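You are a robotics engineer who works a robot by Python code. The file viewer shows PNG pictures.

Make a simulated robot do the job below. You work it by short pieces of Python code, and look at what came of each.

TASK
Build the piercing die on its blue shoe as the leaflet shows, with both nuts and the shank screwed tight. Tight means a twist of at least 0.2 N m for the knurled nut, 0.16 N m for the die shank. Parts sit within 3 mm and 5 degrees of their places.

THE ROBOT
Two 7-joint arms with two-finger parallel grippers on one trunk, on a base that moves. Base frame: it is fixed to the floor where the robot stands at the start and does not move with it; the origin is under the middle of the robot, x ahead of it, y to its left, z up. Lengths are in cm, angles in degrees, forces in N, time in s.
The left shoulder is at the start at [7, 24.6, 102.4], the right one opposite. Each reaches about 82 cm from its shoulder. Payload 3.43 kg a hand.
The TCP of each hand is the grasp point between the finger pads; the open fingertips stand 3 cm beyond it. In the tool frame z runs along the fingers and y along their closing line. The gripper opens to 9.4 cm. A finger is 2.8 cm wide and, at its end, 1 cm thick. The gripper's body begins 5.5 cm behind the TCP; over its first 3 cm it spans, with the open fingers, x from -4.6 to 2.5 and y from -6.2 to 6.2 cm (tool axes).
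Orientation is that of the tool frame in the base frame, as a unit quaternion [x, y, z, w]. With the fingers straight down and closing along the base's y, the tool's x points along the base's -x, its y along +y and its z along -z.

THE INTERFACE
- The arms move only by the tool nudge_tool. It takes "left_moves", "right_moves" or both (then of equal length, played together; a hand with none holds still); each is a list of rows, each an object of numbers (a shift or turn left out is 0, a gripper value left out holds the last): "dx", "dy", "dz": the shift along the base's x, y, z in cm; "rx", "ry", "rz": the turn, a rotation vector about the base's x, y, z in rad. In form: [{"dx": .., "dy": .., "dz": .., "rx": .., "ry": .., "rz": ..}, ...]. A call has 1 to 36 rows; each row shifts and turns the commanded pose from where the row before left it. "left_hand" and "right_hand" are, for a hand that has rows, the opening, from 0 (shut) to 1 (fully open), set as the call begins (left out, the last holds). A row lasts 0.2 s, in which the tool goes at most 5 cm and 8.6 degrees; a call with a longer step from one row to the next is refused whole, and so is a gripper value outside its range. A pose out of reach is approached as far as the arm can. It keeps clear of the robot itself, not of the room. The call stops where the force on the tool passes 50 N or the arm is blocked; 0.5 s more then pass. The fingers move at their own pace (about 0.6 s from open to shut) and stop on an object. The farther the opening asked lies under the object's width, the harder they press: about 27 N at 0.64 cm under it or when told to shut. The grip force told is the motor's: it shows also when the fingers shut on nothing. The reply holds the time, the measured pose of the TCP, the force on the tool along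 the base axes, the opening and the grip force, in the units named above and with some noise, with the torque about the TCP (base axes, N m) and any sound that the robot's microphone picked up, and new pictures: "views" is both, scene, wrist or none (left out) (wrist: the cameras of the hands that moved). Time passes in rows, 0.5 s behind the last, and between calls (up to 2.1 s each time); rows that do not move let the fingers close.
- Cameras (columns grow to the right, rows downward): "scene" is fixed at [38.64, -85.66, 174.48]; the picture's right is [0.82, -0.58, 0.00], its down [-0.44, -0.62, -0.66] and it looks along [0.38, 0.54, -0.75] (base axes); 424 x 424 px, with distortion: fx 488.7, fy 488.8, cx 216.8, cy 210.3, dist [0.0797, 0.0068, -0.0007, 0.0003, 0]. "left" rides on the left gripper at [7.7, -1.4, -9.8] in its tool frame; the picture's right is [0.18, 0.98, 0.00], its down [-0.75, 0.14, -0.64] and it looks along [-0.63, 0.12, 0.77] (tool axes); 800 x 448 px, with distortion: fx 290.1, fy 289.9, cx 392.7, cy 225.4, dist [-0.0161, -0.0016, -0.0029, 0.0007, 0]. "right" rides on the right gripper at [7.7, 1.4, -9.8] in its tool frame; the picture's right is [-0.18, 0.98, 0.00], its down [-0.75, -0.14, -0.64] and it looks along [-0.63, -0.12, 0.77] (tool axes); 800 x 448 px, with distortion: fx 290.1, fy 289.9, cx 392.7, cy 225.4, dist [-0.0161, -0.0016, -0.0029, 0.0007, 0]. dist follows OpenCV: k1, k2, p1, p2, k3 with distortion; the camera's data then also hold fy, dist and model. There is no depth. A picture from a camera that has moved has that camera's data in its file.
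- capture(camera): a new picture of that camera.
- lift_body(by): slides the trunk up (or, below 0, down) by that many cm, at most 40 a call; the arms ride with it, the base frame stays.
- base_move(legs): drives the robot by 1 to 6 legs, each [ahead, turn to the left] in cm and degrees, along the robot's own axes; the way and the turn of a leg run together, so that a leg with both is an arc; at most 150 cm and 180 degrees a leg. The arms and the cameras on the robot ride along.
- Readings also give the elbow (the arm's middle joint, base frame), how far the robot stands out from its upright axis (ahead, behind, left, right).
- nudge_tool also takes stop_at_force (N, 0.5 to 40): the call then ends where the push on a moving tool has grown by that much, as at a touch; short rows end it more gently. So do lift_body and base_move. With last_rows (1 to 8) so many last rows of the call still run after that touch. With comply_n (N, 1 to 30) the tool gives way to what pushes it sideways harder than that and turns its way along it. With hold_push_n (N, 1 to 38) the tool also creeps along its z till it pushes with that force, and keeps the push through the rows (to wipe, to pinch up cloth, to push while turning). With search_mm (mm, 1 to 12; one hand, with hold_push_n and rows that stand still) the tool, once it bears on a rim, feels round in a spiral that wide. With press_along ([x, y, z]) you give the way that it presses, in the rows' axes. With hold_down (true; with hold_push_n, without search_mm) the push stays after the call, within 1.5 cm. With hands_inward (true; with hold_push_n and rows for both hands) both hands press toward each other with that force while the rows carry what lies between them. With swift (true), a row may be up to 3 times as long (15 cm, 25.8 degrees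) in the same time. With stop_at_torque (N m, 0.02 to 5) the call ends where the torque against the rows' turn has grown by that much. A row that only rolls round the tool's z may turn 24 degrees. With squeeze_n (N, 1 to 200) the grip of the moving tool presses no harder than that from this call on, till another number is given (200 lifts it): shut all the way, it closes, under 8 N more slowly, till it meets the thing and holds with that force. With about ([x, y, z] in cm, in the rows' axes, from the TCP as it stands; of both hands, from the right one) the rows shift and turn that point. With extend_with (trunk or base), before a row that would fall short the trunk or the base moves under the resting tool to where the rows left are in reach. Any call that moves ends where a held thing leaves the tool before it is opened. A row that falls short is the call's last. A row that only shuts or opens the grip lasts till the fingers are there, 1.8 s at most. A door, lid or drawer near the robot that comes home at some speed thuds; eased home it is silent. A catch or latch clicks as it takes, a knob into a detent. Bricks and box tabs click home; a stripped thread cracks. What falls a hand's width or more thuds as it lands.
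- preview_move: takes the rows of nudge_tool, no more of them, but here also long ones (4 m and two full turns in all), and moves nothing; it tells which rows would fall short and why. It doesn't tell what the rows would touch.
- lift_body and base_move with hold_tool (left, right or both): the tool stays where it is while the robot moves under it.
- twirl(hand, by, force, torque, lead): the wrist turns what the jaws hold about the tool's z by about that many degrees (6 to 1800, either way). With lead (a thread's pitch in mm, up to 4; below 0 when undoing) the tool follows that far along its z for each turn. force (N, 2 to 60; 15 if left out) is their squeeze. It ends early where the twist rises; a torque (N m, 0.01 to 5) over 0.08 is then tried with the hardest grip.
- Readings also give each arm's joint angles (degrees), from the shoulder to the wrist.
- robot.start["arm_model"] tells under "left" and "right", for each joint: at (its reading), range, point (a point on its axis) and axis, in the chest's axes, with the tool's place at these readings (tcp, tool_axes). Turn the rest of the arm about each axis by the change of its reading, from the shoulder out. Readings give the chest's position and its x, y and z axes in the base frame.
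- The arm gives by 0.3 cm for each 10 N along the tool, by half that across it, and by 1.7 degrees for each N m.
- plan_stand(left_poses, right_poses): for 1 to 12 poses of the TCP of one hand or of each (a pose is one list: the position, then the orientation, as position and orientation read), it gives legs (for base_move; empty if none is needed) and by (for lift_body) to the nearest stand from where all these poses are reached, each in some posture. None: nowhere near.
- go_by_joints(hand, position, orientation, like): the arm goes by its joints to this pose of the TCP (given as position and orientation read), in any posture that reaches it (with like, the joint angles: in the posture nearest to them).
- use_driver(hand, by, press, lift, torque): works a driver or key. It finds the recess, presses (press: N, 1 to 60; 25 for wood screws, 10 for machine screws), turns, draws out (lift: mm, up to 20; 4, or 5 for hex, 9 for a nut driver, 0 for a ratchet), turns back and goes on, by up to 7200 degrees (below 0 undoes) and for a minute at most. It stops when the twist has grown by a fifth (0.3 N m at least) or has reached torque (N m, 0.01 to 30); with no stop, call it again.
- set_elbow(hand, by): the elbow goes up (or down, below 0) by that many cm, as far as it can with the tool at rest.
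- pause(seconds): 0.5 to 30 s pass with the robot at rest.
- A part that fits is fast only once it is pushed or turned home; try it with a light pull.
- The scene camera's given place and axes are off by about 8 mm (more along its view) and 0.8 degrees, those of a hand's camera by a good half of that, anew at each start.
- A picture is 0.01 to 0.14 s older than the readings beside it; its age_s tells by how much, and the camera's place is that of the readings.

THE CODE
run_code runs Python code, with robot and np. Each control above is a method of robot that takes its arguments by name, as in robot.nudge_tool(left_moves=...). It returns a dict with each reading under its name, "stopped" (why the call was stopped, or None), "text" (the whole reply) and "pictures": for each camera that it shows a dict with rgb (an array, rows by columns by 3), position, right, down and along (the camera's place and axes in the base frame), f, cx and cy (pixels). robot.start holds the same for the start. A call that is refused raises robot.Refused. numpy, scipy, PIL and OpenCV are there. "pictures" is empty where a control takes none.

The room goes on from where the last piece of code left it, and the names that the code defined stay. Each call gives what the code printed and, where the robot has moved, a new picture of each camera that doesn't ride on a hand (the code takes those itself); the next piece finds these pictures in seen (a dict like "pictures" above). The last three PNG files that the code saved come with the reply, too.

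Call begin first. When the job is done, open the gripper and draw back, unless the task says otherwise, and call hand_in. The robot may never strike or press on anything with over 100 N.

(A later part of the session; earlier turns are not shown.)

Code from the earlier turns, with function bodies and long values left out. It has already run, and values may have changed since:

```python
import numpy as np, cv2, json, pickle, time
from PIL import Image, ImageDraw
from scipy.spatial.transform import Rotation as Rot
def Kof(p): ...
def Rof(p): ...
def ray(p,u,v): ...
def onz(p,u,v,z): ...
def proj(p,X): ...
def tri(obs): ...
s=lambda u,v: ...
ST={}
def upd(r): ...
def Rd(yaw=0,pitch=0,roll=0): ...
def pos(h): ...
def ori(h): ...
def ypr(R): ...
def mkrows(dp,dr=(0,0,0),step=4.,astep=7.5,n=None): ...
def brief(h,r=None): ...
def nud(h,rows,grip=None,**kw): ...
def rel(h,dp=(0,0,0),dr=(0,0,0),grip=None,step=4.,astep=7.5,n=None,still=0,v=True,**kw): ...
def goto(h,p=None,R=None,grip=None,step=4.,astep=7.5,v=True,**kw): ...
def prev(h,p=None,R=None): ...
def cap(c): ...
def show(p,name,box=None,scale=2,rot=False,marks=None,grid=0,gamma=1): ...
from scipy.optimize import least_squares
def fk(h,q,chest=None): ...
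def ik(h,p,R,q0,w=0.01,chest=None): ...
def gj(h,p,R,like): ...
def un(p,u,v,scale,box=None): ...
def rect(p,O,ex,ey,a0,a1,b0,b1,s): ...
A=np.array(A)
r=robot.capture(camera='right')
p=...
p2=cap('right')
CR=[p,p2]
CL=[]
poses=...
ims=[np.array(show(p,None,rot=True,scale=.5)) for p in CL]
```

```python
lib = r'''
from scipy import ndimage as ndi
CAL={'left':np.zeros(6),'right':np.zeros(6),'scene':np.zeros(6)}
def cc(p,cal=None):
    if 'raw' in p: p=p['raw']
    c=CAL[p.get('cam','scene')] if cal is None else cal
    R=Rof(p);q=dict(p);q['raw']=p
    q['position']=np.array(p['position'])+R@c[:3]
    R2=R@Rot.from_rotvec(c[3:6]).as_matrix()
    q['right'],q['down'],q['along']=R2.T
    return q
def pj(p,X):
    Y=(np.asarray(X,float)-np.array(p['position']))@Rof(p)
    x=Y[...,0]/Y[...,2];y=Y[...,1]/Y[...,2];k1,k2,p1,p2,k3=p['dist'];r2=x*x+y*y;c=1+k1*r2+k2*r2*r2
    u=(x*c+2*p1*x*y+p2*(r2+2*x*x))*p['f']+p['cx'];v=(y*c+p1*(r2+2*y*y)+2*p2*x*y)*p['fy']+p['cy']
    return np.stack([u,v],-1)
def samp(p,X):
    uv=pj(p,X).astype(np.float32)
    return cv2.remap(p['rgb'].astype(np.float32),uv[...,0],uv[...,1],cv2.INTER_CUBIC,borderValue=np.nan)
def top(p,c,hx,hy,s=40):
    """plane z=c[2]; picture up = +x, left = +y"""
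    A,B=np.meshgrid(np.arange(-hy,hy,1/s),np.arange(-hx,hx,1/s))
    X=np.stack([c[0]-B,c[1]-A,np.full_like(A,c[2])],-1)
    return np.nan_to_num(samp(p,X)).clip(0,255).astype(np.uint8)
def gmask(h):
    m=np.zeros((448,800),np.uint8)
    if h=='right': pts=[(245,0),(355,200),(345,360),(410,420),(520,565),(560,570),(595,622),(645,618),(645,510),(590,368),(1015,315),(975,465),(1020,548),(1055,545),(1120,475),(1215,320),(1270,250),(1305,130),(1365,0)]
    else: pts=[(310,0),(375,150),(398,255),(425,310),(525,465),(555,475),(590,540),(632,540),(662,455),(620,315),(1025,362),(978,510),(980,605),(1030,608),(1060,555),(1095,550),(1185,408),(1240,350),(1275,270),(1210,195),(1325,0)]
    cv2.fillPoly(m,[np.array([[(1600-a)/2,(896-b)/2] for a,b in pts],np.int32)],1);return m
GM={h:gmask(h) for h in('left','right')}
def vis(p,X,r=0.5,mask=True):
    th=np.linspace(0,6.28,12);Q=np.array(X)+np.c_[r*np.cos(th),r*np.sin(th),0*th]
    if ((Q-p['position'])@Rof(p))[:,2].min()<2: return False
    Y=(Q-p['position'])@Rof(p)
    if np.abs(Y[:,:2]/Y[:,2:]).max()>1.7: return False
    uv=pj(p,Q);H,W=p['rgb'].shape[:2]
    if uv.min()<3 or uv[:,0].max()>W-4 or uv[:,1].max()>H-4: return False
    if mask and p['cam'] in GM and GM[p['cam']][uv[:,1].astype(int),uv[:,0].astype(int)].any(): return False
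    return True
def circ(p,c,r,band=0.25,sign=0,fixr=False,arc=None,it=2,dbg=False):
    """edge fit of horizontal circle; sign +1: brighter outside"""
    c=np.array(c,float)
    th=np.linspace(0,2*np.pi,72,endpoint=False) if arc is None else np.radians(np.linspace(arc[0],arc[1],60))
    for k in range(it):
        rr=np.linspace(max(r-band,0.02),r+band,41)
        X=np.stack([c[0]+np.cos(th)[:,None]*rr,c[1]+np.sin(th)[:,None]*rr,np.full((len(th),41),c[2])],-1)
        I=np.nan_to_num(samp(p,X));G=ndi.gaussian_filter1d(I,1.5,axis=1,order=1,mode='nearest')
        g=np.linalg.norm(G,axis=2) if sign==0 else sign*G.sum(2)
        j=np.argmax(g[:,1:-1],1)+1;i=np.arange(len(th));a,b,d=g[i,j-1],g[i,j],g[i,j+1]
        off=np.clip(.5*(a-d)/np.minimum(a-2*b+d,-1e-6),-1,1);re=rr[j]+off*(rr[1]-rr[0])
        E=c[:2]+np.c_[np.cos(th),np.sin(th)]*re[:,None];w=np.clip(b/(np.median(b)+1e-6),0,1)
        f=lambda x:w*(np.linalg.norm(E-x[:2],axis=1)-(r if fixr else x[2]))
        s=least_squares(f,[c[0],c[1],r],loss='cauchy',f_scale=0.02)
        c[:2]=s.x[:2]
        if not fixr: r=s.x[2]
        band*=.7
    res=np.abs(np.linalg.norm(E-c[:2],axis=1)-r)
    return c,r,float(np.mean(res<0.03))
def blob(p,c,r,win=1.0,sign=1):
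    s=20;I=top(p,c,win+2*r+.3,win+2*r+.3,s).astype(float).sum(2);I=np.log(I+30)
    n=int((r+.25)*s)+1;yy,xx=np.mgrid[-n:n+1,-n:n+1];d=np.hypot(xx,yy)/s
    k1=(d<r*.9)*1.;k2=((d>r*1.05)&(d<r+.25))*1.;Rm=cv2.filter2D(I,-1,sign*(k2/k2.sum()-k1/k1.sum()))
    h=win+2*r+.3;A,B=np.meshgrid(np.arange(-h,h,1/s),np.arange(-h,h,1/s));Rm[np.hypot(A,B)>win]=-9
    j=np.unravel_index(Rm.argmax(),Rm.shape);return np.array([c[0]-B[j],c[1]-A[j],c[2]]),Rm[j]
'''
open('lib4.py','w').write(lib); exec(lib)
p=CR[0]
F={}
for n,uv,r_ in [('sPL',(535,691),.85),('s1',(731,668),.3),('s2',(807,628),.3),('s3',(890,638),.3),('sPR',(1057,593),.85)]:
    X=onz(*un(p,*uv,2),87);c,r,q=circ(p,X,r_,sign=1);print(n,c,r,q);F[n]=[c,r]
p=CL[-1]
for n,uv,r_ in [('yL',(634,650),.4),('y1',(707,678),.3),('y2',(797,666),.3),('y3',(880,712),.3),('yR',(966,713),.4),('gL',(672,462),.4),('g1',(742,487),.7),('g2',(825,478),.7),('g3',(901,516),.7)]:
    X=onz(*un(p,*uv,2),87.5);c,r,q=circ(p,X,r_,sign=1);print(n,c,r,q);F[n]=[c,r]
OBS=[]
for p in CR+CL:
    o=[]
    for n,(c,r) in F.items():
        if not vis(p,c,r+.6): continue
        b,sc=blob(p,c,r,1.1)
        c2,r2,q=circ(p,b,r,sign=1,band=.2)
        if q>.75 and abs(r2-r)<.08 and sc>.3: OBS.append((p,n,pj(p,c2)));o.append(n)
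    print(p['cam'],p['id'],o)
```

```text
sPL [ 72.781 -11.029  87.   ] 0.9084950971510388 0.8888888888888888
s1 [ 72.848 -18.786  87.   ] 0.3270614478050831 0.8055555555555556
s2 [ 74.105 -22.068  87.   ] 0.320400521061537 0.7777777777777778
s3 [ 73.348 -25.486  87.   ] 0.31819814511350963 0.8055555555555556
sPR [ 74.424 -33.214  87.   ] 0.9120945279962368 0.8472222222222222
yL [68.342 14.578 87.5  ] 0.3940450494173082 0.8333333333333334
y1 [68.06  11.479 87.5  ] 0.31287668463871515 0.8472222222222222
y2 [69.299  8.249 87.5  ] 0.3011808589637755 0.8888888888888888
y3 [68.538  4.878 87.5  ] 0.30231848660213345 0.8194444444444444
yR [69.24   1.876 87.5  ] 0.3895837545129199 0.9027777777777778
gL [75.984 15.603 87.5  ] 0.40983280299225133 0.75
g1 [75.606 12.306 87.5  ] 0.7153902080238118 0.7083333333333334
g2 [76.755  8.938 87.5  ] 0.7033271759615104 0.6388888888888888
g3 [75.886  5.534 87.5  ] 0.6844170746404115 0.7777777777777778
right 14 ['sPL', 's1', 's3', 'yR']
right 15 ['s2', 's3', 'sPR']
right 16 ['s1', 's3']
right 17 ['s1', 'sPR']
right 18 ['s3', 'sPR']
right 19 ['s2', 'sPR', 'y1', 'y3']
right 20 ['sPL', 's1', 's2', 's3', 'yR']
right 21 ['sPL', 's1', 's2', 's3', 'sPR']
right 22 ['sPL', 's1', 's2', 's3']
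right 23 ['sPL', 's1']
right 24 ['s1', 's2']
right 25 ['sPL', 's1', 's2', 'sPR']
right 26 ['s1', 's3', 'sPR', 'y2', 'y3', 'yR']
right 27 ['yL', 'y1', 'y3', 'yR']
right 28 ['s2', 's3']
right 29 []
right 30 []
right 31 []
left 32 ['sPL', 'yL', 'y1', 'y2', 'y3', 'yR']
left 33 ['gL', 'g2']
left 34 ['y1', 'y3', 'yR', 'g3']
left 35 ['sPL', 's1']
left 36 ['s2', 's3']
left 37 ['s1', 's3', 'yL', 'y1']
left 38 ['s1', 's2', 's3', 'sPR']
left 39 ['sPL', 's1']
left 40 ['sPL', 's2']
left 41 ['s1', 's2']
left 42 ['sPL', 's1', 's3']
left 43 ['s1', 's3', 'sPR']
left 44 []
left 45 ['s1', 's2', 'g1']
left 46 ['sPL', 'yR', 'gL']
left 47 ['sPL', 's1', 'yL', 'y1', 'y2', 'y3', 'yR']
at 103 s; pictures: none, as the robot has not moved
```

```python
def ba(OBS,F):
    names=[n for n in F if sum(o[1]==n for o in OBS)>=3]
    ob=[o for o in OBS if o[1] in names]
    ps={o[0]['id']:o[0] for o in ob}
    def f(x):
        cal={'left':x[:6],'right':x[6:12]};q={i:cc(p,cal[p['cam']]) for i,p in ps.items()}
        return np.concatenate([pj(q[p['id']],x[12+3*names.index(n):15+3*names.index(n)])-uv for p,n,uv in ob]+[x[:3]*.3,x[6:9]*.3])
    x0=np.r_[CAL['left'],CAL['right'],np.concatenate([F[n][0] for n in names])]
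    s_=least_squares(f,x0,loss='soft_l1',f_scale=.3,x_scale='jac')
    CAL['left']=s_.x[:6];CAL['right']=s_.x[6:12]
    for i,n in enumerate(names): F[n][0]=s_.x[12+3*i:15+3*i]
    e=np.linalg.norm(s_.fun[:-6].reshape(-1,2),axis=1)
    print('n',len(ob),'med',np.median(e),'90%',np.percentile(e,90),'max',e.max())
    for h in('left','right'):print(h,CAL[h][:3],np.degrees(CAL[h][3:]))
    sd=np.sqrt(np.diag(np.linalg.inv(s_.jac.T@s_.jac)))*np.median(e);print('sd',sd[:12])
    return ob,e
ob,e=ba(OBS,F)
for it in range(2):
    OBS=[];RR={}
    for p in CR+CL:
        q=cc(p)
        for n,(c,r) in F.items():
            if not vis(q,c,r+.3): continue
            c2,r2,ql=circ(q,c,r,sign=1,band=.2)
            if ql>.55 and abs(r2-r)<.05: OBS.append((p,n,pj(q,c2)));RR.setdefault(n,[]).append(r2)
    for n in RR:F[n][1]=np.median(RR[n])
    ob,e=ba(OBS,F)
for n in F:print(n,F[n][0],round(F[n][1],3),len(RR[n]))
for p in CR+CL:
    print(p['id'],[round(float(x),2) for o,x in zip(ob,e) if o[0] is p])
```

```text
n 95 med 0.7404423810810173 90% 2.003124927766936 max 2.848304008572736
left [-0.141  0.062 -0.905] [ 0.286 -0.125  0.055]
right [ 0.21  -0.036 -0.307] [-0.168  0.262  0.342]
sd [0.079 0.144 0.07  0.006 0.002 0.002 0.063 0.134 0.071 0.005 0.002 0.001]
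n 186 med 0.7652218300462477 90% 1.586866105495117 max 3.063814836426711
left [-0.102 -0.04  -0.955] [ 0.057 -0.196  0.072]
right [ 0.237  0.031 -0.28 ] [0.048 0.215 0.305]
sd [0.049 0.083 0.043 0.003 0.001 0.001 0.054 0.07  0.062 0.002 0.002 0.001]
n 199 med 0.7286595546854774 90% 1.535456033115664 max 3.442332983024411
left [-0.115 -0.05  -0.953] [ 0.052 -0.179  0.079]
right [ 0.227  0.061 -0.261] [0.126 0.223 0.308]
sd [0.043 0.074 0.038 0.003 0.001 0.001 0.051 0.064 0.059 0.002 0.002 0.001]
sPL [ 72.784 -10.736  87.524] 0.884 21
s1 [ 72.82  -18.425  87.494] 0.319 26
s2 [ 74.055 -21.674  87.458] 0.316 24
s3 [ 73.295 -25.06   87.444] 0.313 25
sPR [ 74.305 -32.684  87.499] 0.889 18
yL [68.02  14.284 88.227] 0.398 9
y1 [67.727 11.173 88.24 ] 0.316 10
y2 [68.976  7.91  88.251] 0.307 12
y3 [68.21   4.513 88.277] 0.307 12
yR [68.901  1.51  88.261] 0.4 15
gL [75.984 15.603 87.5  ] 0.433 1
g1 [75.144 11.823 88.992] 0.706 9
g2 [76.364  8.577 88.69 ] 0.699 9
g3 [75.576  5.189 88.353] 0.699 9
14 [0.77, 0.62, 0.66, 0.71, 0.41, 0.84]
15 [0.04, 0.1, 0.35]
16 [1.52, 1.08, 1.05]
17 [0.98, 0.53, 0.71, 0.74]
18 [0.76, 1.16, 0.74, 0.8, 0.55, 0.43]
19 [1.48, 1.78, 1.79, 2.2, 0.56, 0.67, 0.68, 0.38, 0.97, 0.19]
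20 [0.65, 0.64, 0.68, 0.74, 0.48, 1.13]
21 [2.47, 2.2, 1.92, 2.23, 2.04]
22 [1.93, 1.84, 1.53, 1.21]
23 [1.53, 1.41, 1.23, 0.84]
24 [0.69, 0.63, 0.3]
25 [3.44, 3.21, 2.96, 2.65]
26 [0.58, 0.69, 0.54, 0.66, 1.03, 0.39, 0.32, 0.62, 0.29, 0.4]
27 [1.0, 1.2, 1.02, 1.12, 0.97, 1.5, 1.33, 1.38, 1.43, 1.22, 1.48, 1.47, 1.13]
28 [1.0, 1.07, 0.67]
29 []
30 [0.73, 0.68, 0.42]
31 [0.82, 1.02, 0.96]
32 [0.6, 1.15, 1.16, 1.64, 1.1, 0.83, 0.43, 0.31, 0.56, 0.71, 0.71, 0.44]
33 [0.31, 0.61]
34 [1.48, 1.42, 1.46, 1.62, 1.27, 1.08, 1.08]
35 [0.31, 0.35]
36 [1.05, 0.83, 1.11, 1.33, 0.9, 0.58, 0.92, 0.88]
37 [0.25, 0.35, 0.35, 0.51, 0.58, 0.49, 0.47, 0.16, 0.73, 0.62, 0.76]
38 [0.34, 0.71, 0.88, 0.88, 1.18, 0.63, 0.35, 0.14, 0.22]
39 [0.15, 0.23, 0.08, 0.45]
40 [0.65, 1.03, 0.45]
41 [0.95, 0.76, 0.74, 0.91]
42 [1.0, 0.94, 0.5, 0.46]
43 [1.0, 0.8, 0.53, 0.22, 1.36, 1.21, 1.55, 1.67, 1.37]
44 [0.41, 0.46, 0.6, 0.23, 0.33, 0.55, 0.35, 0.23, 0.15, 0.51]
45 [0.42, 0.72, 0.68, 1.11, 1.71, 1.39, 1.45]
46 [1.83, 0.15, 0.45, 1.07, 0.44, 0.74, 0.66]
47 [0.56, 0.7, 0.24, 0.27, 0.43, 0.61, 0.41, 0.13, 0.39, 0.23]
at 103 s; pictures: none, as the robot has not moved
```

```python
import scipy.sparse as sp, itertools
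ALL=CR+CL
sift=cv2.SIFT_create(nfeatures=2500,contrastThreshold=0.015)
def feats(p):
    g=cv2.cvtColor(p['rgb'],cv2.COLOR_RGB2GRAY);m=(1-cv2.dilate(GM[p['cam']],np.ones((15,15),np.uint8)))*255
    k,d=sift.detectAndCompute(g,m.astype(np.uint8));d=np.sqrt(d/d.sum(1,keepdims=True));return np.array([x.pt for x in k])-0.25,d
def rays(p,uv):
    n=cv2.undistortPoints(uv[:,None].astype(float),Kof(p),np.array(p['dist'],float))[:,0]
    d=np.c_[n,np.ones(len(n))]@Rof(p).T;return d/np.linalg.norm(d,axis=1,keepdims=True)
t0=time.time()
FE=[feats(p) for p in ALL];print([len(f[0]) for f in FE])
Q=[cc(p) for p in ALL];RY=[rays(q,f[0]) for q,f in zip(Q,FE)]
par={}
def fd(a):
    while par.setdefault(a,a)!=a: par[a]=par[par[a]];a=par[a]
    return a
for i,j in itertools.combinations(range(len(ALL)),2):
    D=FE[i][1]@FE[j][1].T;b=Q[j]['position']-Q[i]['position']
    if np.linalg.norm(b)<2: continue
    b1=D.argmax(1);m1=D.max(1);D2=D.copy();D2[np.arange(len(D)),b1]=0;m2=D2.max(1)
    ok=(np.sqrt(2-2*np.minimum(m1,1))<.75*np.sqrt(2-2*m2))&(D.argmax(0)[b1]==np.arange(len(D)))
    for a in np.where(ok)[0]:
        n=np.cross(b,RY[i][a]);n/=np.linalg.norm(n)
        if abs(n@RY[j][b1[a]])<.02: par[fd((i,a))]=fd((j,b1[a]))
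TR={}
for k in list(par):TR.setdefault(fd(k),[]).append(k)
TRK=[];X0=[]
for t in TR.values():
    if len(t)<3 or len({a for a,b in t})<len(t):continue
    X,e_=tri([(Q[i],*FE[i][0][a]) for i,a in t]);dist=np.mean([np.linalg.norm(X-Q[i]['position']) for i,a in t])
    if max(e_)/dist<.015 and 8<dist<200 and all((X-Q[i]['position'])@Q[i]['along']>3 for i,a in t): TRK.append([(i,FE[i][0][a]) for i,a in t]);X0.append(X)
print(len(TRK),sum(map(len,TRK)),time.time()-t0,np.bincount([i for t in TRK for i,_ in t]))
```

```text
[936, 1262, 1126, 1115, 1224, 856, 639, 946, 1357, 1156, 1152, 1422, 515, 1310, 1501, 1659, 1293, 1336, 686, 575, 916, 1328, 998, 675, 865, 1097, 1073, 1104, 1134, 652, 1078, 933, 327, 502]
1774 8142 16.368632078170776 [285 250 304 191 263 260 194 194 265 224 367 182 156 385 357 197 254 166 196 145 298 329 220 245 174 285 285 290 231 163 321 184 106 176]
at 103 s; pictures: none, as the robot has not moved
```

```python
# add hole tracks
T2=list(TRK);X2=list(X0);W2=[1.]*len(TRK);idx={p['id']:i for i,p in enumerate(ALL)};HN=[]
for n in F:
    if n[0]=='g':continue
    T2.append([(idx[p['id']],uv) for p,m,uv in OBS if m==n]);X2.append(F[n][0]);W2.append(3.);HN.append(n)
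ci=np.array([i for t in T2 for i,_ in t]);pi=np.array([k for k,t in enumerate(T2) for _ in t]);UV=np.array([uv for t in T2 for _,uv in t]);WW=np.array(W2)[pi]
NC=len(ALL);NP=len(T2);hand=np.array([p['cam']=='right' for p in ALL])*1
C0=np.array([p['position'] for p in ALL]);RC0=np.array([Rof(p) for p in ALL]);TCP=np.array([p['tcp'] for p in ALL])
def unpack(x): return x[:12].reshape(2,6),x[12:20].reshape(2,4),x[20:20+6*NC].reshape(NC,6),x[20+6*NC:].reshape(NP,3)
def resid(x,sp_=0.1,sr=0.3,si=1.):
    cal,intr,d,X=unpack(x)
    Re=Rot.from_rotvec(d[:,3:]).as_matrix()
    C=C0+np.einsum('nij,nj->ni',RC0,cal[hand,:3]);C=TCP+d[:,:3]+np.einsum('nij,nj->ni',Re,C-TCP)
    R=Re@RC0@Rot.from_rotvec(cal[hand,3:]).as_matrix()
    Y=np.einsum('nji,nj->ni',R[ci],X[pi]-C[ci]);a=Y[:,0]/Y[:,2];b=Y[:,1]/Y[:,2];k1,k2,p1,p2,_=ALL[0]['dist'];I=intr[hand[ci]];r2=a*a+b*b;c=1+(k1+I[:,3]*.001)*r2+k2*r2*r2
    u=(a*c+2*p1*a*b+p2*(r2+2*a*a))*(290.1+I[:,0])+392.7+I[:,1];v=(b*c+p1*(r2+2*b*b)+2*p2*a*b)*(289.9+I[:,0])+225.4+I[:,2]
    e=(np.c_[u,v]-UV)*WW[:,None]/.4
    n=np.linalg.norm(e,axis=1,keepdims=True)+1e-9;e=e*np.sqrt(np.log1p(n*n))/n
    return np.r_[e.ravel(),(d[:,:3]/sp_).ravel(),(np.degrees(d[:,3:])/sr).ravel(),intr.ravel()/si/3]
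def solve(x,iters=15,**kw):
    import scipy.sparse.linalg as sla
    M=len(ci);lam=1e-4
    for it in range(iters):
        f0=resid(x,**kw);rows=[];cols=[];vals=[]
        def add(cols_idx,colmap,eps):
            xx=x.copy();xx[cols_idx]+=eps;df=(resid(xx,**kw)-f0)/eps
            rows.append(np.arange(2*M));cols.append(np.repeat(colmap,2));vals.append(df[:2*M]);return df[2*M:]
        for k in range(6): add([k,6+k],hand[ci]*6+k,1e-6)
        for k in range(4):
            t=add([12+k,16+k],12+hand[ci]*4+k,1e-5);rr=6*NC+np.array([k,4+k]);rows.append(2*M+rr);cols.append(np.array([12+k,16+k]));vals.append(t[rr])
        for k in range(6):
            t=add(20+6*np.arange(NC)+k,20+6*ci+k,1e-6);rr=(0 if k<3 else 3*NC)+3*np.arange(NC)+k%3;rows.append(2*M+rr);cols.append(20+6*np.arange(NC)+k);vals.append(t[rr])
        for k in range(3): add(20+6*NC+3*np.arange(NP)+k,20+6*NC+3*pi+k,1e-5)
        J=sp.csr_matrix((np.concatenate(vals),(np.concatenate(rows),np.concatenate(cols))),shape=(len(f0),len(x)));H=(J.T@J).tocsc();g=J.T@f0
        for _ in range(6):
            dx=sla.spsolve(H+lam*sp.diags(H.diagonal()+1e-6),-g)
            if (resid(x+dx,**kw)**2).sum()<(f0**2).sum(): x=x+dx;lam/=10;break
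            lam*=10
    print('cost',(resid(x,**kw)**2).sum(),'med',np.median(np.linalg.norm(resid(x,**kw)[:2*M].reshape(-1,2),axis=1))*.4);return x
x=np.r_[CAL['left'],CAL['right'],np.zeros(8+6*NC),np.array(X2).ravel()]
t0=time.time();x=solve(x,25);print(time.time()-t0)
cal,intr,d,X=unpack(x);print(cal[:,:3],np.degrees(cal[:,3:]),intr)
for p,e in zip(ALL,d):print(p['id'],e[:3].round(2),np.degrees(e[3:]).round(2),p['tcp'].round(0),ypr(p['R']).round(0))
for n,X_ in zip(HN,X[-len(HN):]):print(n,X_)
```

```text
cost 5358.363670725999 med 0.1812749443978119
93.28859162330627
[[-0.123 -0.093 -0.928]
 [ 0.206  0.119 -0.192]] [[ 0.037 -0.17   0.037]
 [ 0.369  0.27   0.318]] [[ 0.063 -0.459 -0.471 -0.048]
 [ 0.083 -0.486 -0.461 -0.029]]
14 [ 0.06 -0.01 -0.  ] [-0.02  0.02  0.01] [ 76. -22. 101.] [  4. -15.   0.]
15 [0.02 0.03 0.02] [ 0.   -0.01  0.04] [ 76. -53. 103.] [  4. -10.   0.]
16 [-0.02  0.03  0.  ] [-0.01  0.05  0.14] [ 74. -45. 103.] [  4. -19.  -0.]
17 [ 0.07 -0.03  0.02] [-0.03 -0.01  0.02] [ 76. -38. 102.] [ 35. -11.  -0.]
18 [-0.04  0.04 -0.05] [ 0.06 -0.06  0.02] [ 76. -30. 100.] [ 60. -10.  -0.]
19 [-0.1  -0.12 -0.01] [ 0.1  -0.03 -0.08] [ 76. -26. 100.] [ 30. -20.  12.]
20 [ 0.03  0.02 -0.03] [-0.05  0.   -0.04] [ 78. -22.  99.] [  4. -25.   0.]
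21 [0.11 0.04 0.  ] [-0.03 -0.05  0.01] [ 76. -22.  99.] [ 4.  5. -0.]
22 [-0.13 -0.03  0.04] [-0.06  0.03  0.04] [ 76. -18. 100.] [-30. -10. -10.]
23 [ 0.01 -0.08  0.1 ] [ 0.04  0.16 -0.03] [ 76. -16. 100.] [-60. -10.  -0.]
24 [-0.04  0.    0.03] [ 0.03  0.12 -0.04] [ 76. -24. 100.] [-35. -20.  12.]
25 [-0.17  0.04 -0.  ] [-0.1   0.11  0.  ] [ 74. -28.  99.] [  4. -10. -18.]
26 [-0.06 -0.01  0.01] [-0.08  0.01 -0.03] [ 74. -18.  99.] [  4. -10.  18.]
27 [0.11 0.01 0.03] [-0.04 -0.03  0.02] [ 76. -22. 108.] [  4. -20.   1.]
28 [ 0.   -0.02 -0.02] [-0.09  0.01  0.05] [ 78. -34. 106.] [-30. -15.  -0.]
29 [ 0.06 -0.   -0.09] [-0.04 -0.    0.04] [ 78. -50. 106.] [-35. -15.  -0.]
30 [0.03 0.02 0.01] [-0.02 -0.05 -0.06] [ 78. -58. 104.] [  0. -15.  15.]
31 [-0.06 -0.02 -0.04] [ 0.06 -0.04 -0.  ] [ 78. -55. 104.] [ 40. -15.  -0.]
32 [-0.02  0.05  0.18] [-0.06  0.01 -0.02] [ 76.   6. 103.] [  4. -15.   0.]
33 [-0.02 -0.03  0.12] [-0.08  0.08 -0.06] [ 86.   6. 101.] [  4. -15.  -0.]
34 [ 0.05 -0.06 -0.04] [ 0.06 -0.09  0.  ] [ 80.   2. 101.] [ 35. -15.   0.]
35 [ 0.03 -0.   -0.02] [ 0.09  0.03 -0.  ] [ 76. -10. 101.] [ 50. -15.   0.]
36 [0.08 0.06 0.02] [-0.05 -0.01 -0.01] [ 76. -18. 100.] [ 30. -20.  12.]
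37 [ 0.03 -0.02  0.06] [0.01 0.   0.04] [ 78. -22.  99.] [  4. -25.   0.]
38 [ 0.01  0.07 -0.07] [ 0.03 -0.05  0.02] [ 76. -22.  99.] [4. 5. 0.]
39 [0.02 0.03 0.01] [-0.08  0.12  0.  ] [ 76. -18. 100.] [-30. -10. -10.]
40 [0.03 0.01 0.07] [-0.11  0.07  0.06] [ 76. -16. 100.] [-60. -10.  -0.]
41 [ 0.05  0.06 -0.05] [-0.05  0.01 -0.05] [ 76. -24. 100.] [-35. -20.  12.]
42 [-0.01 -0.06 -0.05] [ 0.1  -0.13  0.07] [ 74. -26.  99.] [  4. -10. -18.]
43 [ 0.06 -0.04 -0.09] [ 0.03 -0.01  0.04] [ 74. -18.  99.] [  4. -10.  18.]
44 [-0.03  0.04  0.04] [-0.05  0.    0.04] [ 76. -16. 108.] [  3. -20.  -0.]
45 [-0.07 -0.03 -0.09] [-0.06  0.02 -0.05] [ 78.  -4. 102.] [-35. -15.  -0.]
46 [-0.05  0.06 -0.09] [-0.03  0.01 -0.07] [ 78.   6. 100.] [-20. -15.  15.]
47 [ 0.   -0.    0.04] [0.01 0.04 0.11] [74.  8. 99.] [  4. -20.   0.]
sPL [ 72.793 -10.717  87.522]
s1 [ 72.835 -18.396  87.509]
s2 [ 74.063 -21.642  87.51 ]
s3 [ 73.303 -25.029  87.492]
sPR [ 74.338 -32.632  87.498]
yL [68.003 14.321 88.225]
y1 [67.721 11.209 88.237]
y2 [68.962  7.967 88.222]
y3 [68.194  4.569 88.235]
yR [68.907  1.544 88.226]
at 103 s; pictures: none, as the robot has not moved
```

```python
CAL['left']=cal[0].copy();CAL['right']=cal[1].copy()
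lib=r'''
def cc(p,d=None):
    """calibrated picture; d = error of the hand pose (shift, rotvec about tcp)"""
    if 'raw' in p: p=p['raw']
    c=CAL[p['cam']];R=Rof(p);q=dict(p);q['raw']=p
    C=np.array(p['position'])+R@c[:3];R2=R@Rot.from_rotvec(c[3:6]).as_matrix()
    if p['cam']!='scene':
        q['cx']=p['cx']-.47;q['cy']=p['cy']-.47;q['f']=p['f']+.07;q['fy']=p['fy']+.07
        Rt=R@MOUNT[p['cam']][1].T; T=np.array(p['position'])-Rt@MOUNT[p['cam']][0]
        if d is not None:
            Re=Rot.from_rotvec(d[3:]).as_matrix();C=T+d[:3]+Re@(C-T);R2=Re@R2;T=T+d[:3];Rt=Re@Rt;q['d']=np.array(d)
        q['T']=T;q['Rt']=Rt
    q['position']=C;q['right'],q['down'],q['along']=R2.T
    return q
def loc(p,v=True,rad=7):
    q=cc(p);kp,de=feats(p)
    Y=(MX-q['position'])@Rof(q);ok=(Y[:,2]>3)&(np.abs(Y[:,:2]/Y[:,2:]).max(1)<1.6)
    I=np.where(ok)[0];uv=pj(q,MX[I])
    from scipy.spatial import cKDTree
    tr=cKDTree(kp);best={}
    for i,nb in zip(I,tr.query_ball_point(uv,rad)):
        if not nb: continue
        sc=de[nb]@MD[i];j=nb[int(sc.argmax())]
        if sc.max()>.9 and sc.max()>best.get(MI[i],(0,))[0]: best[MI[i]]=(sc.max(),i,j)
    if len(best)<6:
        print('loc: few matches',len(best));return cc(p,np.zeros(6))
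    a=np.array([b[1] for b in best.values()]);b=np.array([b[2] for b in best.values()])
    d=np.zeros(6)
    for sg in(2.,.8,.4,.4):
        w=1/np.sqrt(1+(np.linalg.norm(pj(cc(p,d),MX[a])-kp[b],axis=1)/sg)**2)**2
        d=least_squares(lambda d:np.r_[((pj(cc(p,d),MX[a])-kp[b])*w[:,None]/.35).ravel(),d[:3]/.08,np.degrees(d[3:])/.08],d,x_scale=[1,1,1,.05,.05,.05]).x
    e=np.linalg.norm(pj(cc(p,d),MX[a])-kp[b],axis=1)
    if v: print('loc',p['id'],'n',int((e<.7).sum()),'/',len(e),'med',np.median(e).round(2),'d',d[:3].round(3),np.degrees(d[3:]).round(2))
    return cc(p,d)
def look(h,v=True):
    p=cap(h);p['q']=ST[h+'_joint angles'];return loc(p,v)
'''
open('lib5.py','w').write(lib); exec(lib)
MOUNT={}
for h,ps in(('left',CL),('right',CR)):
    Rm=Rot.from_matrix([p['R'].T@Rof(p) for p in ps]).mean().as_matrix()
    tm=np.array([(Rof(p)@Rm.T).T@(p['position']-p['tcp']) for p in ps]);print(h,tm.mean(0),tm.std(0),Rm.T);MOUNT[h]=(tm.mean(0),Rm)
# map
Q=[cc(p,e) for p,e in zip(ALL,d)]
look_up=[{tuple(k):n for n,k in enumerate(f[0])} for f in FE]
MX=[];MD=[];MI=[]
for k,t in enumerate(TRK):
    er=[np.linalg.norm(pj(Q[i],X[k])-uv) for i,uv in t]
    good=[(i,uv) for (i,uv),e_ in zip(t,er) if e_<.7]
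    if len(good)<3: continue
    ds=np.array([(X[k]-Q[i]['position'])/np.linalg.norm(X[k]-Q[i]['position']) for i,_ in good])
    if np.degrees(np.arccos((ds@ds.T).min()))<8: continue
    for i,uv in good: MX.append(X[k]);MD.append(FE[i][1][look_up[i][tuple(uv)]]);MI.append(k)
MX=np.array(MX);MD=np.array(MD);MI=np.array(MI);print(len(set(MI)),len(MX))
tb=MX[(np.abs(MX[:,2]-85)<.5)&(MX[:,0]<100)];print('table',np.median(tb[:,2]),np.linalg.lstsq(np.c_[tb[:,:2]-[74,-22],np.ones(len(tb))],tb[:,2],rcond=None)[0])
for i in(0,7,20):print(d[i][:3]);loc(ALL[i])
QI={q['id']:q for q in Q}
pickle.dump((CAL,MOUNT,MX,MD,MI),open('cal.pkl','wb'))
def topshow(q,c,hx,hy,s,name=None,g=1,gamma=1,circles=()):
    a=top(q,c,hx,hy,s)
    if gamma!=1:a=(255*(a/255.)**gamma).astype(np.uint8)
    I=Image.fromarray(a);dr=ImageDraw.Draw(I)
    for xx in np.arange(np.ceil((c[0]-hx)/g)*g,c[0]+hx,g): b=(c[0]+hx-xx)*s;dr.line([0,b,8,b],fill='cyan');dr.text((10,b-5),'%g'%round(xx,2),fill='cyan')
    for yy in np.arange(np.ceil((c[1]-hy)/g)*g,c[1]+hy,g): b=(c[1]+hy-yy)*s;dr.line([b,0,b,8],fill='cyan');dr.text((b-6,10),'%g'%round(yy,2),fill='cyan')
    for cx_,cy_,r_ in circles:
        u=(c[1]+hy-cy_)*s;v=(c[0]+hx-cx_)*s;dr.ellipse([u-r_*s,v-r_*s,u+r_*s,v+r_*s],outline='magenta')
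    if name:I.save(name+'.png')
    return I
topshow(QI[47],[73,9,88.23],10,15,45,'a')
topshow(QI[33],[84,10,88.23],12,17,42,'b',gamma=.6)
```

```text
left [ 7.772 -1.489 -9.846] [0.068 0.071 0.095] [[ 0.184  0.983 -0.   ]
 [-0.754  0.141 -0.642]
 [-0.631  0.118  0.767]]
right [ 7.728  1.476 -9.802] [0.112 0.065 0.082] [[-0.184  0.983  0.   ]
 [-0.753 -0.141 -0.642]
 [-0.631 -0.118  0.766]]
1201 5574
table 85.00463677503893 [-0.001  0.001 85.007]
[ 0.055 -0.009 -0.003]
loc 14 n 207 / 231 med 0.2 d [ 0.057 -0.01  -0.003] [-0.02  0.02  0.01]
[0.113 0.039 0.003]
loc 21 n 133 / 172 med 0.27 d [0.114 0.038 0.005] [-0.03 -0.04  0.01]
[ 0.05  -0.06  -0.042]
loc 34 n 234 / 257 med 0.15 d [ 0.049 -0.057 -0.04 ] [ 0.05 -0.09  0.  ]
at 103 s; pictures: a.png, b.png
```

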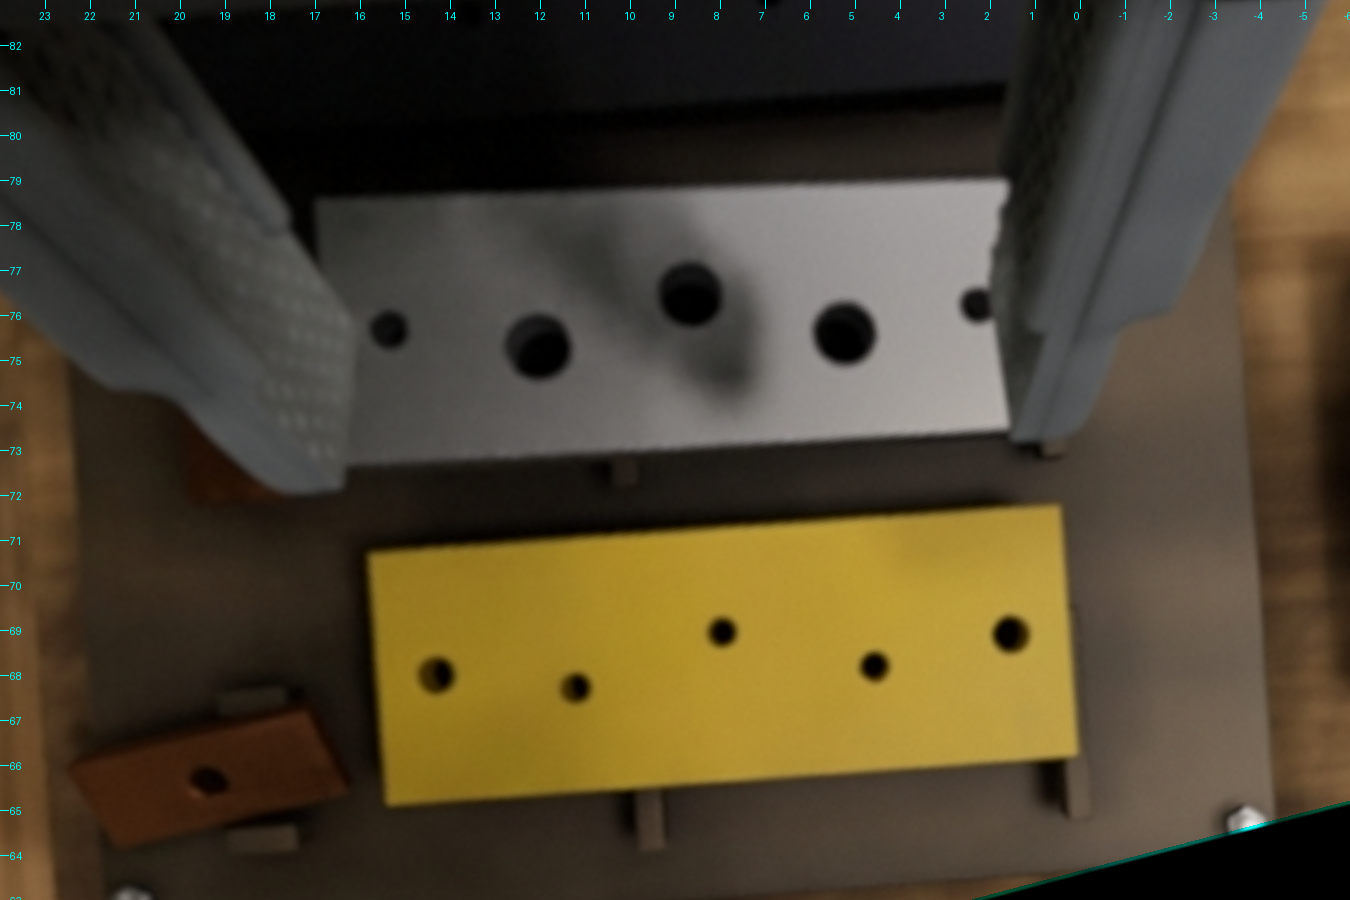

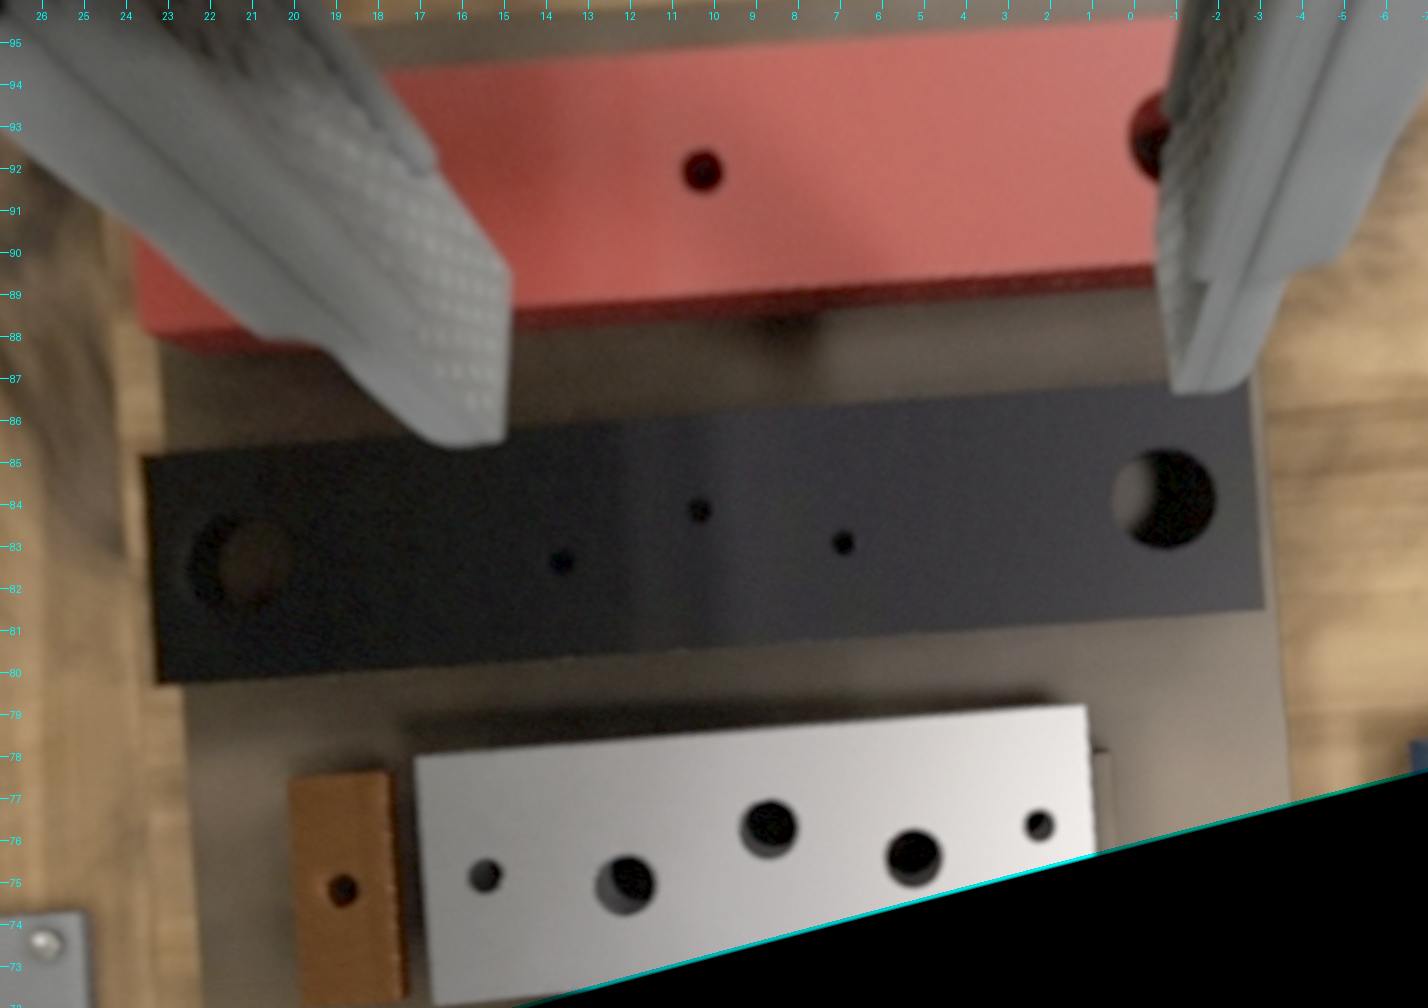

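```python
E=np.array([p['tcp']-cc(p)['T'] for p in ALL]);print(np.c_[E,d[:,:3]].round(2)[::2]);print([np.corrcoef(E[:,k],d[:,k])[0,1].round(2) for k in range(3)])
goto('left',[70,10,97],Rd(4,10),still=3)
goto('left',[64,10,94],Rd(4,22),still=3)
qa=look('left');show(qa,'a',rot=True,scale=3,box=(130,0,660,300))
goto('left',[74,14,97],Rd(4,5),still=3)
qb=look('left');show(qb,'b',rot=True,scale=3,box=(130,0,660,300))
```

```text
[[-0.01 -0.01  0.02  0.06 -0.01 -0.  ]
 [-0.08  0.05 -0.   -0.02  0.03  0.  ]
 [-0.09 -0.05 -0.11 -0.04  0.04 -0.05]
 [-0.13  0.15 -0.01  0.03  0.02 -0.03]
 [-0.12 -0.05 -0.07 -0.13 -0.03  0.04]
 [-0.01 -0.03 -0.04 -0.04  0.    0.03]
 [-0.08 -0.09 -0.01 -0.06 -0.01  0.01]
 [ 0.15 -0.04 -0.13  0.   -0.02 -0.02]
 [ 0.03 -0.09  0.07  0.03  0.02  0.01]
 [-0.02  0.11  0.24 -0.02  0.05  0.18]
 [ 0.07  0.01 -0.11  0.05 -0.06 -0.04]
 [-0.01  0.07  0.06  0.08  0.06  0.02]
 [ 0.07  0.01 -0.09  0.01  0.07 -0.07]
 [ 0.13 -0.05  0.05  0.03  0.01  0.07]
 [-0.13  0.02  0.02 -0.01 -0.06 -0.05]
 [-0.04 -0.04  0.16 -0.03  0.04  0.04]
 [-0.03  0.07 -0.08 -0.05  0.06 -0.09]]
[np.float64(0.61), np.float64(0.56), np.float64(0.67)]
left p [70.16  9.99 96.95] ypr [ 3.8   9.87 -0.1 ] F [0.6, -0.7, -0.2] T [0.01, 0.0, 0.03] w 9.42 g 0.1 stop None 
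left p [64.02 10.   93.94] ypr [ 4.13 21.8  -0.21] F [-0.5, -0.1, 0.2] T [0.01, 0.02, -0.02] w 9.42 g 0.0 stop None 
loc 48 n 26 / 48 med 0.69 d [-0.024 -0.078  0.039] [ 0.01 -0.   -0.05]
left p [73.94 13.88 97.29] ypr [4.35 5.28 0.14] F [0.2, 0.7, -0.2] T [-0.01, 0.02, 0.02] w 9.42 g 0.1 stop None 
loc 49 n 43 / 68 med 0.55 d [0.002 0.023 0.098] [ 0.06 -0.03 -0.03]
at 108 s; pictures: scene, a.png, b.png
```

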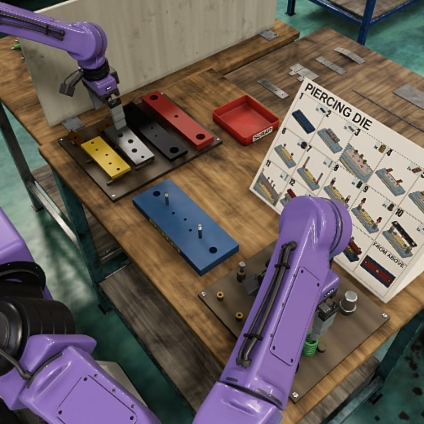

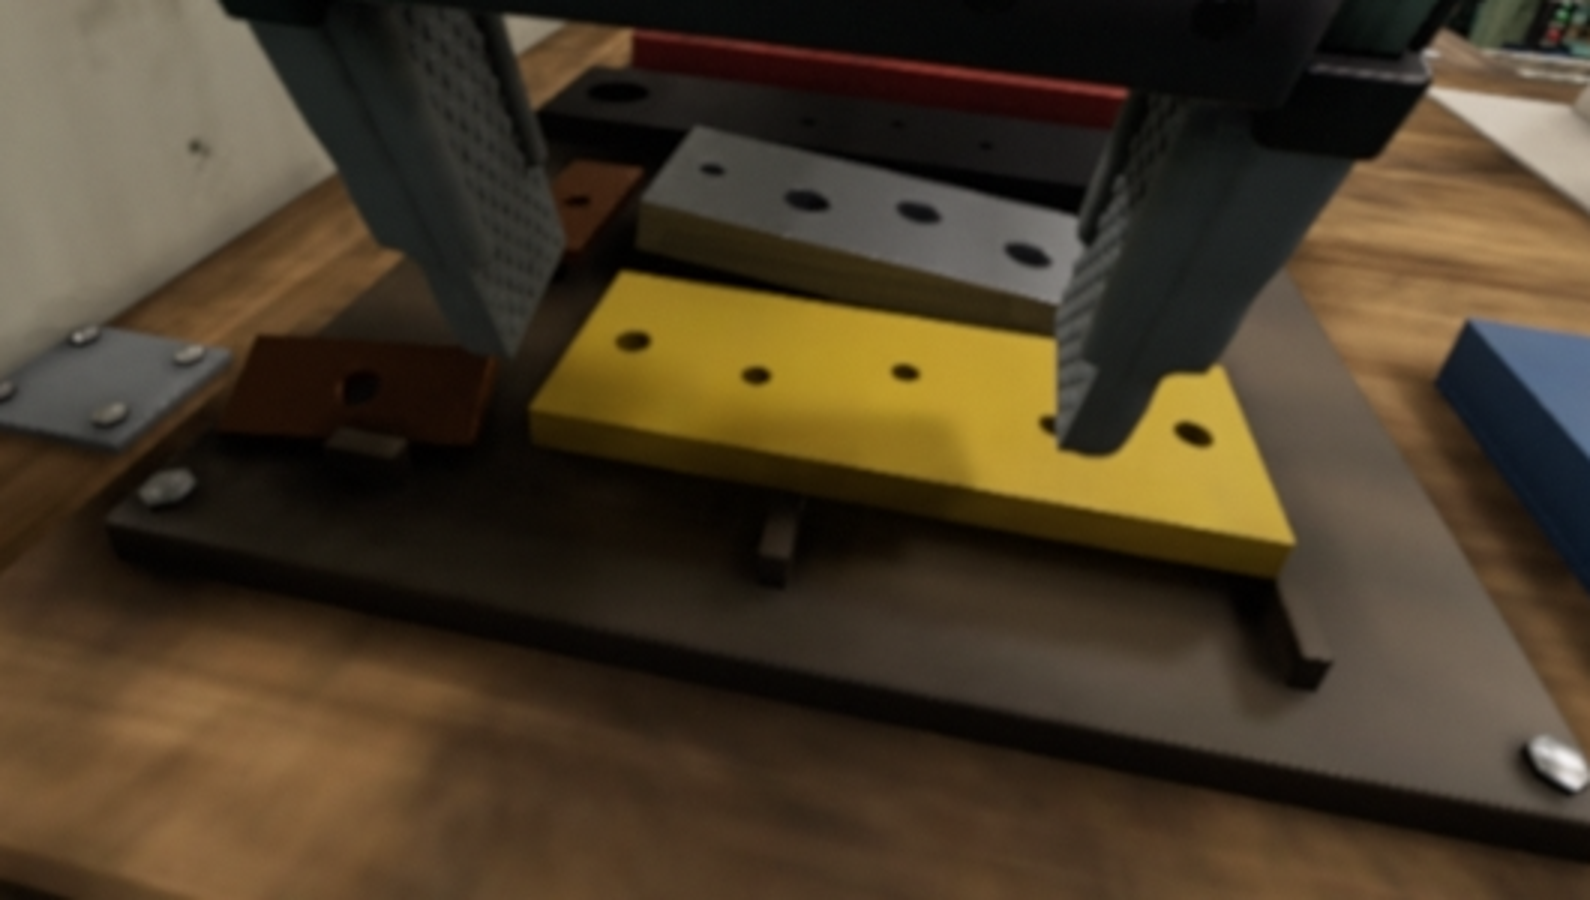

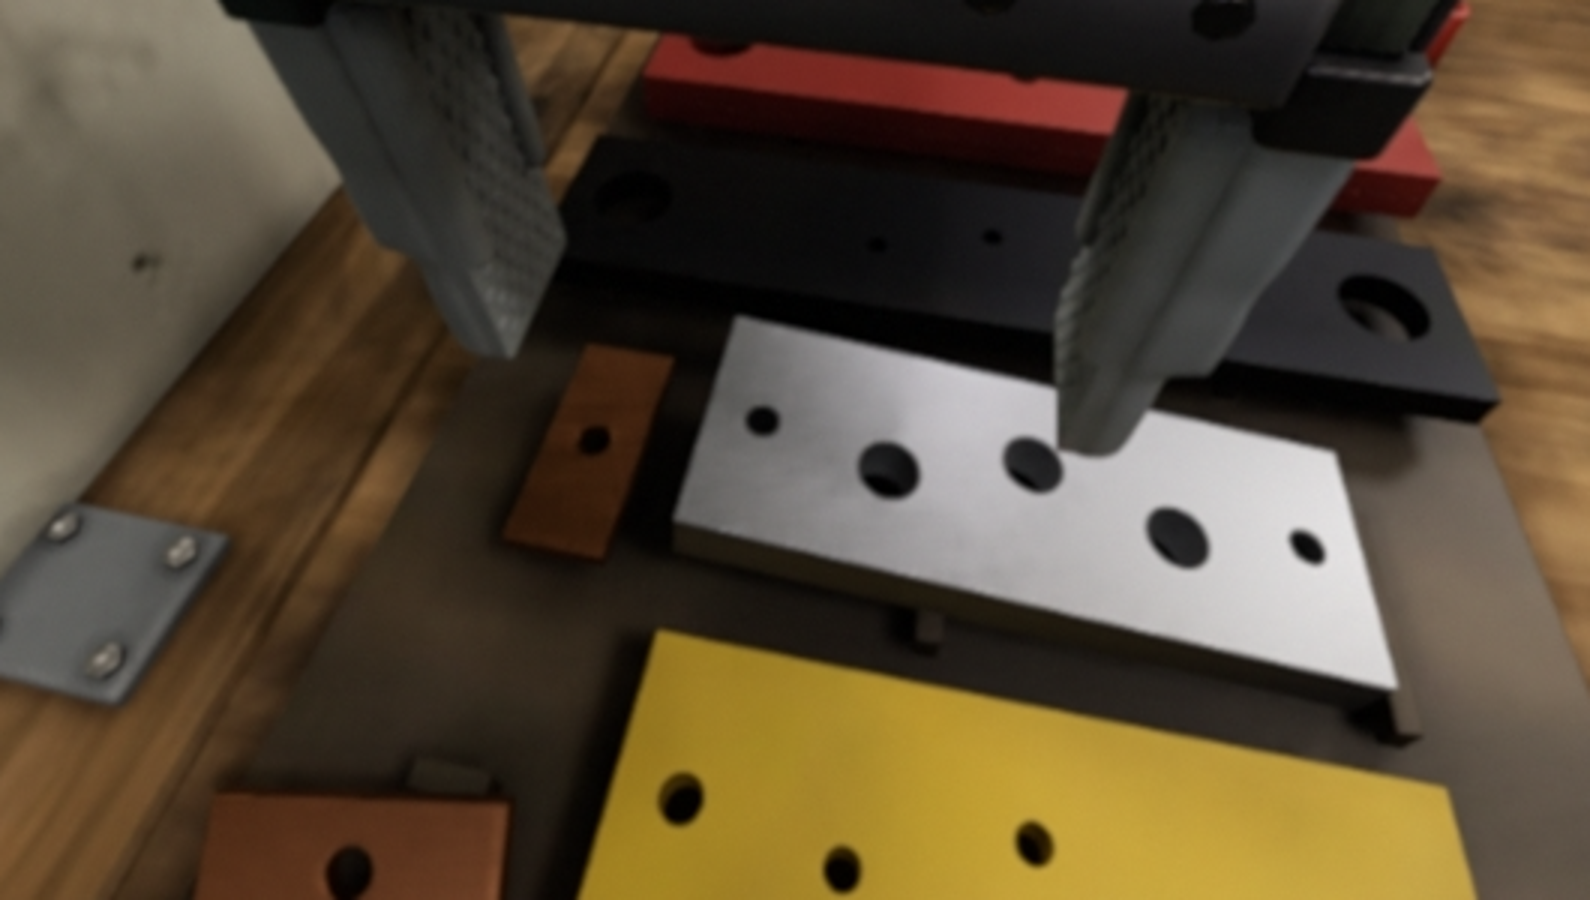

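```python
lib=r'''
def mv(qs,c,r,sign=1,band=.3,qmin=.5,it=4,v=True,fixr=False,arc=None,name='',mask=True,rtol=.12):
    c=np.array(c,float)
    for k in range(it):
        ob=[];rs=[];ids=[]
        for q in qs:
            if not vis(q,c,r+.15,mask):continue
            c2,r2,ql=circ(q,c,r,sign=sign,band=band,fixr=fixr,arc=arc)
            if ql>qmin and abs(r2-r)<rtol: ob.append((q,*pj(q,c2)));rs.append(r2);ids.append(q['id'])
        if len(ob)<2: print(name,'too few',len(ob));return c,r
        c,e=tri(ob)
        while len(ob)>2 and max(e)>max(.04,2.5*np.median(e)):
            j=int(np.argmax(e));ob.pop(j);rs.pop(j);ids.pop(j);c,e=tri(ob)
        r=float(np.median(rs));band=max(band*.7,.1)
    if v:print(name,c,'r',round(r,3),'n',len(ob),'e',round(float(np.median(e)),3),max(e))
    return c,r
'''
open('lib6.py','w').write(lib); exec(lib)
QS=Q+[qa,qb]
M={}
for n,c,r in [('gL',[75.0,15.0,89.3],.4),('g1',[75.14,11.82,89],.7),('g2',[76.36,8.58,88.7],.7),('g3',[75.58,5.19,88.35],.7),('gR',[76.3,2.2,88.05],.4),
 ('kL',[82.5,21.2,88.2],1.2),('kR',[84.1,-.7,88.2],1.2),('k1',[82.65,13.65,88.2],.27),('k2',[83.85,10.35,88.2],.27),('k3',[83.1,6.9,88.2],.27),
 ('rC',[91.4,10.05,89.3],.45),('rR',[92.1,-.9,89.3],1.2),('rL',[90.5,21,89.3],1.2),('sp1',[65.6,19.9,87.2],.4),('sp2',[74.8,19.5,87.2],.4)]:
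    M[n]=mv(QS,c,r,name=n,band=.4,qmin=.4)
```

```text
gL [75.403 14.921 89.346] r 0.394 n 12 e 0.012 0.025
g1 [75.126 11.84  89.015] r 0.713 n 14 e 0.014 0.035
g2 [76.348  8.616 88.66 ] r 0.701 n 13 e 0.01 0.026
g3 [75.586  5.244 88.303] r 0.707 n 16 e 0.009 0.017
gR [76.301  2.234 87.962] r 0.398 n 21 e 0.01 0.037
kL [82.556 21.225 88.439] r 1.209 n 10 e 0.021 0.031
kR [84.101 -0.702 88.418] r 1.2 n 15 e 0.009 0.027
k1 [82.588 13.524 88.443] r 0.298 n 13 e 0.023 0.054
k2 [83.836 10.305 88.42 ] r 0.274 n 17 e 0.018 0.036
k3 [83.066  6.905 88.426] r 0.279 n 18 e 0.013 0.03
rC [91.543 10.049 89.114] r 0.492 n 10 e 0.014 0.023
rR [92.312 -0.91  89.088] r 1.211 n 7 e 0.006 0.02
rL [90.766 21.006 89.113] r 1.189 n 8 e 0.015 0.034
sp1 [65.732 18.945 89.076] r 0.319 n 7 e 0.088 0.098
sp2 [74.672 19.064 87.833] r 0.394 n 8 e 0.034 0.078
at 108 s; pictures: none, as the robot has not moved
```

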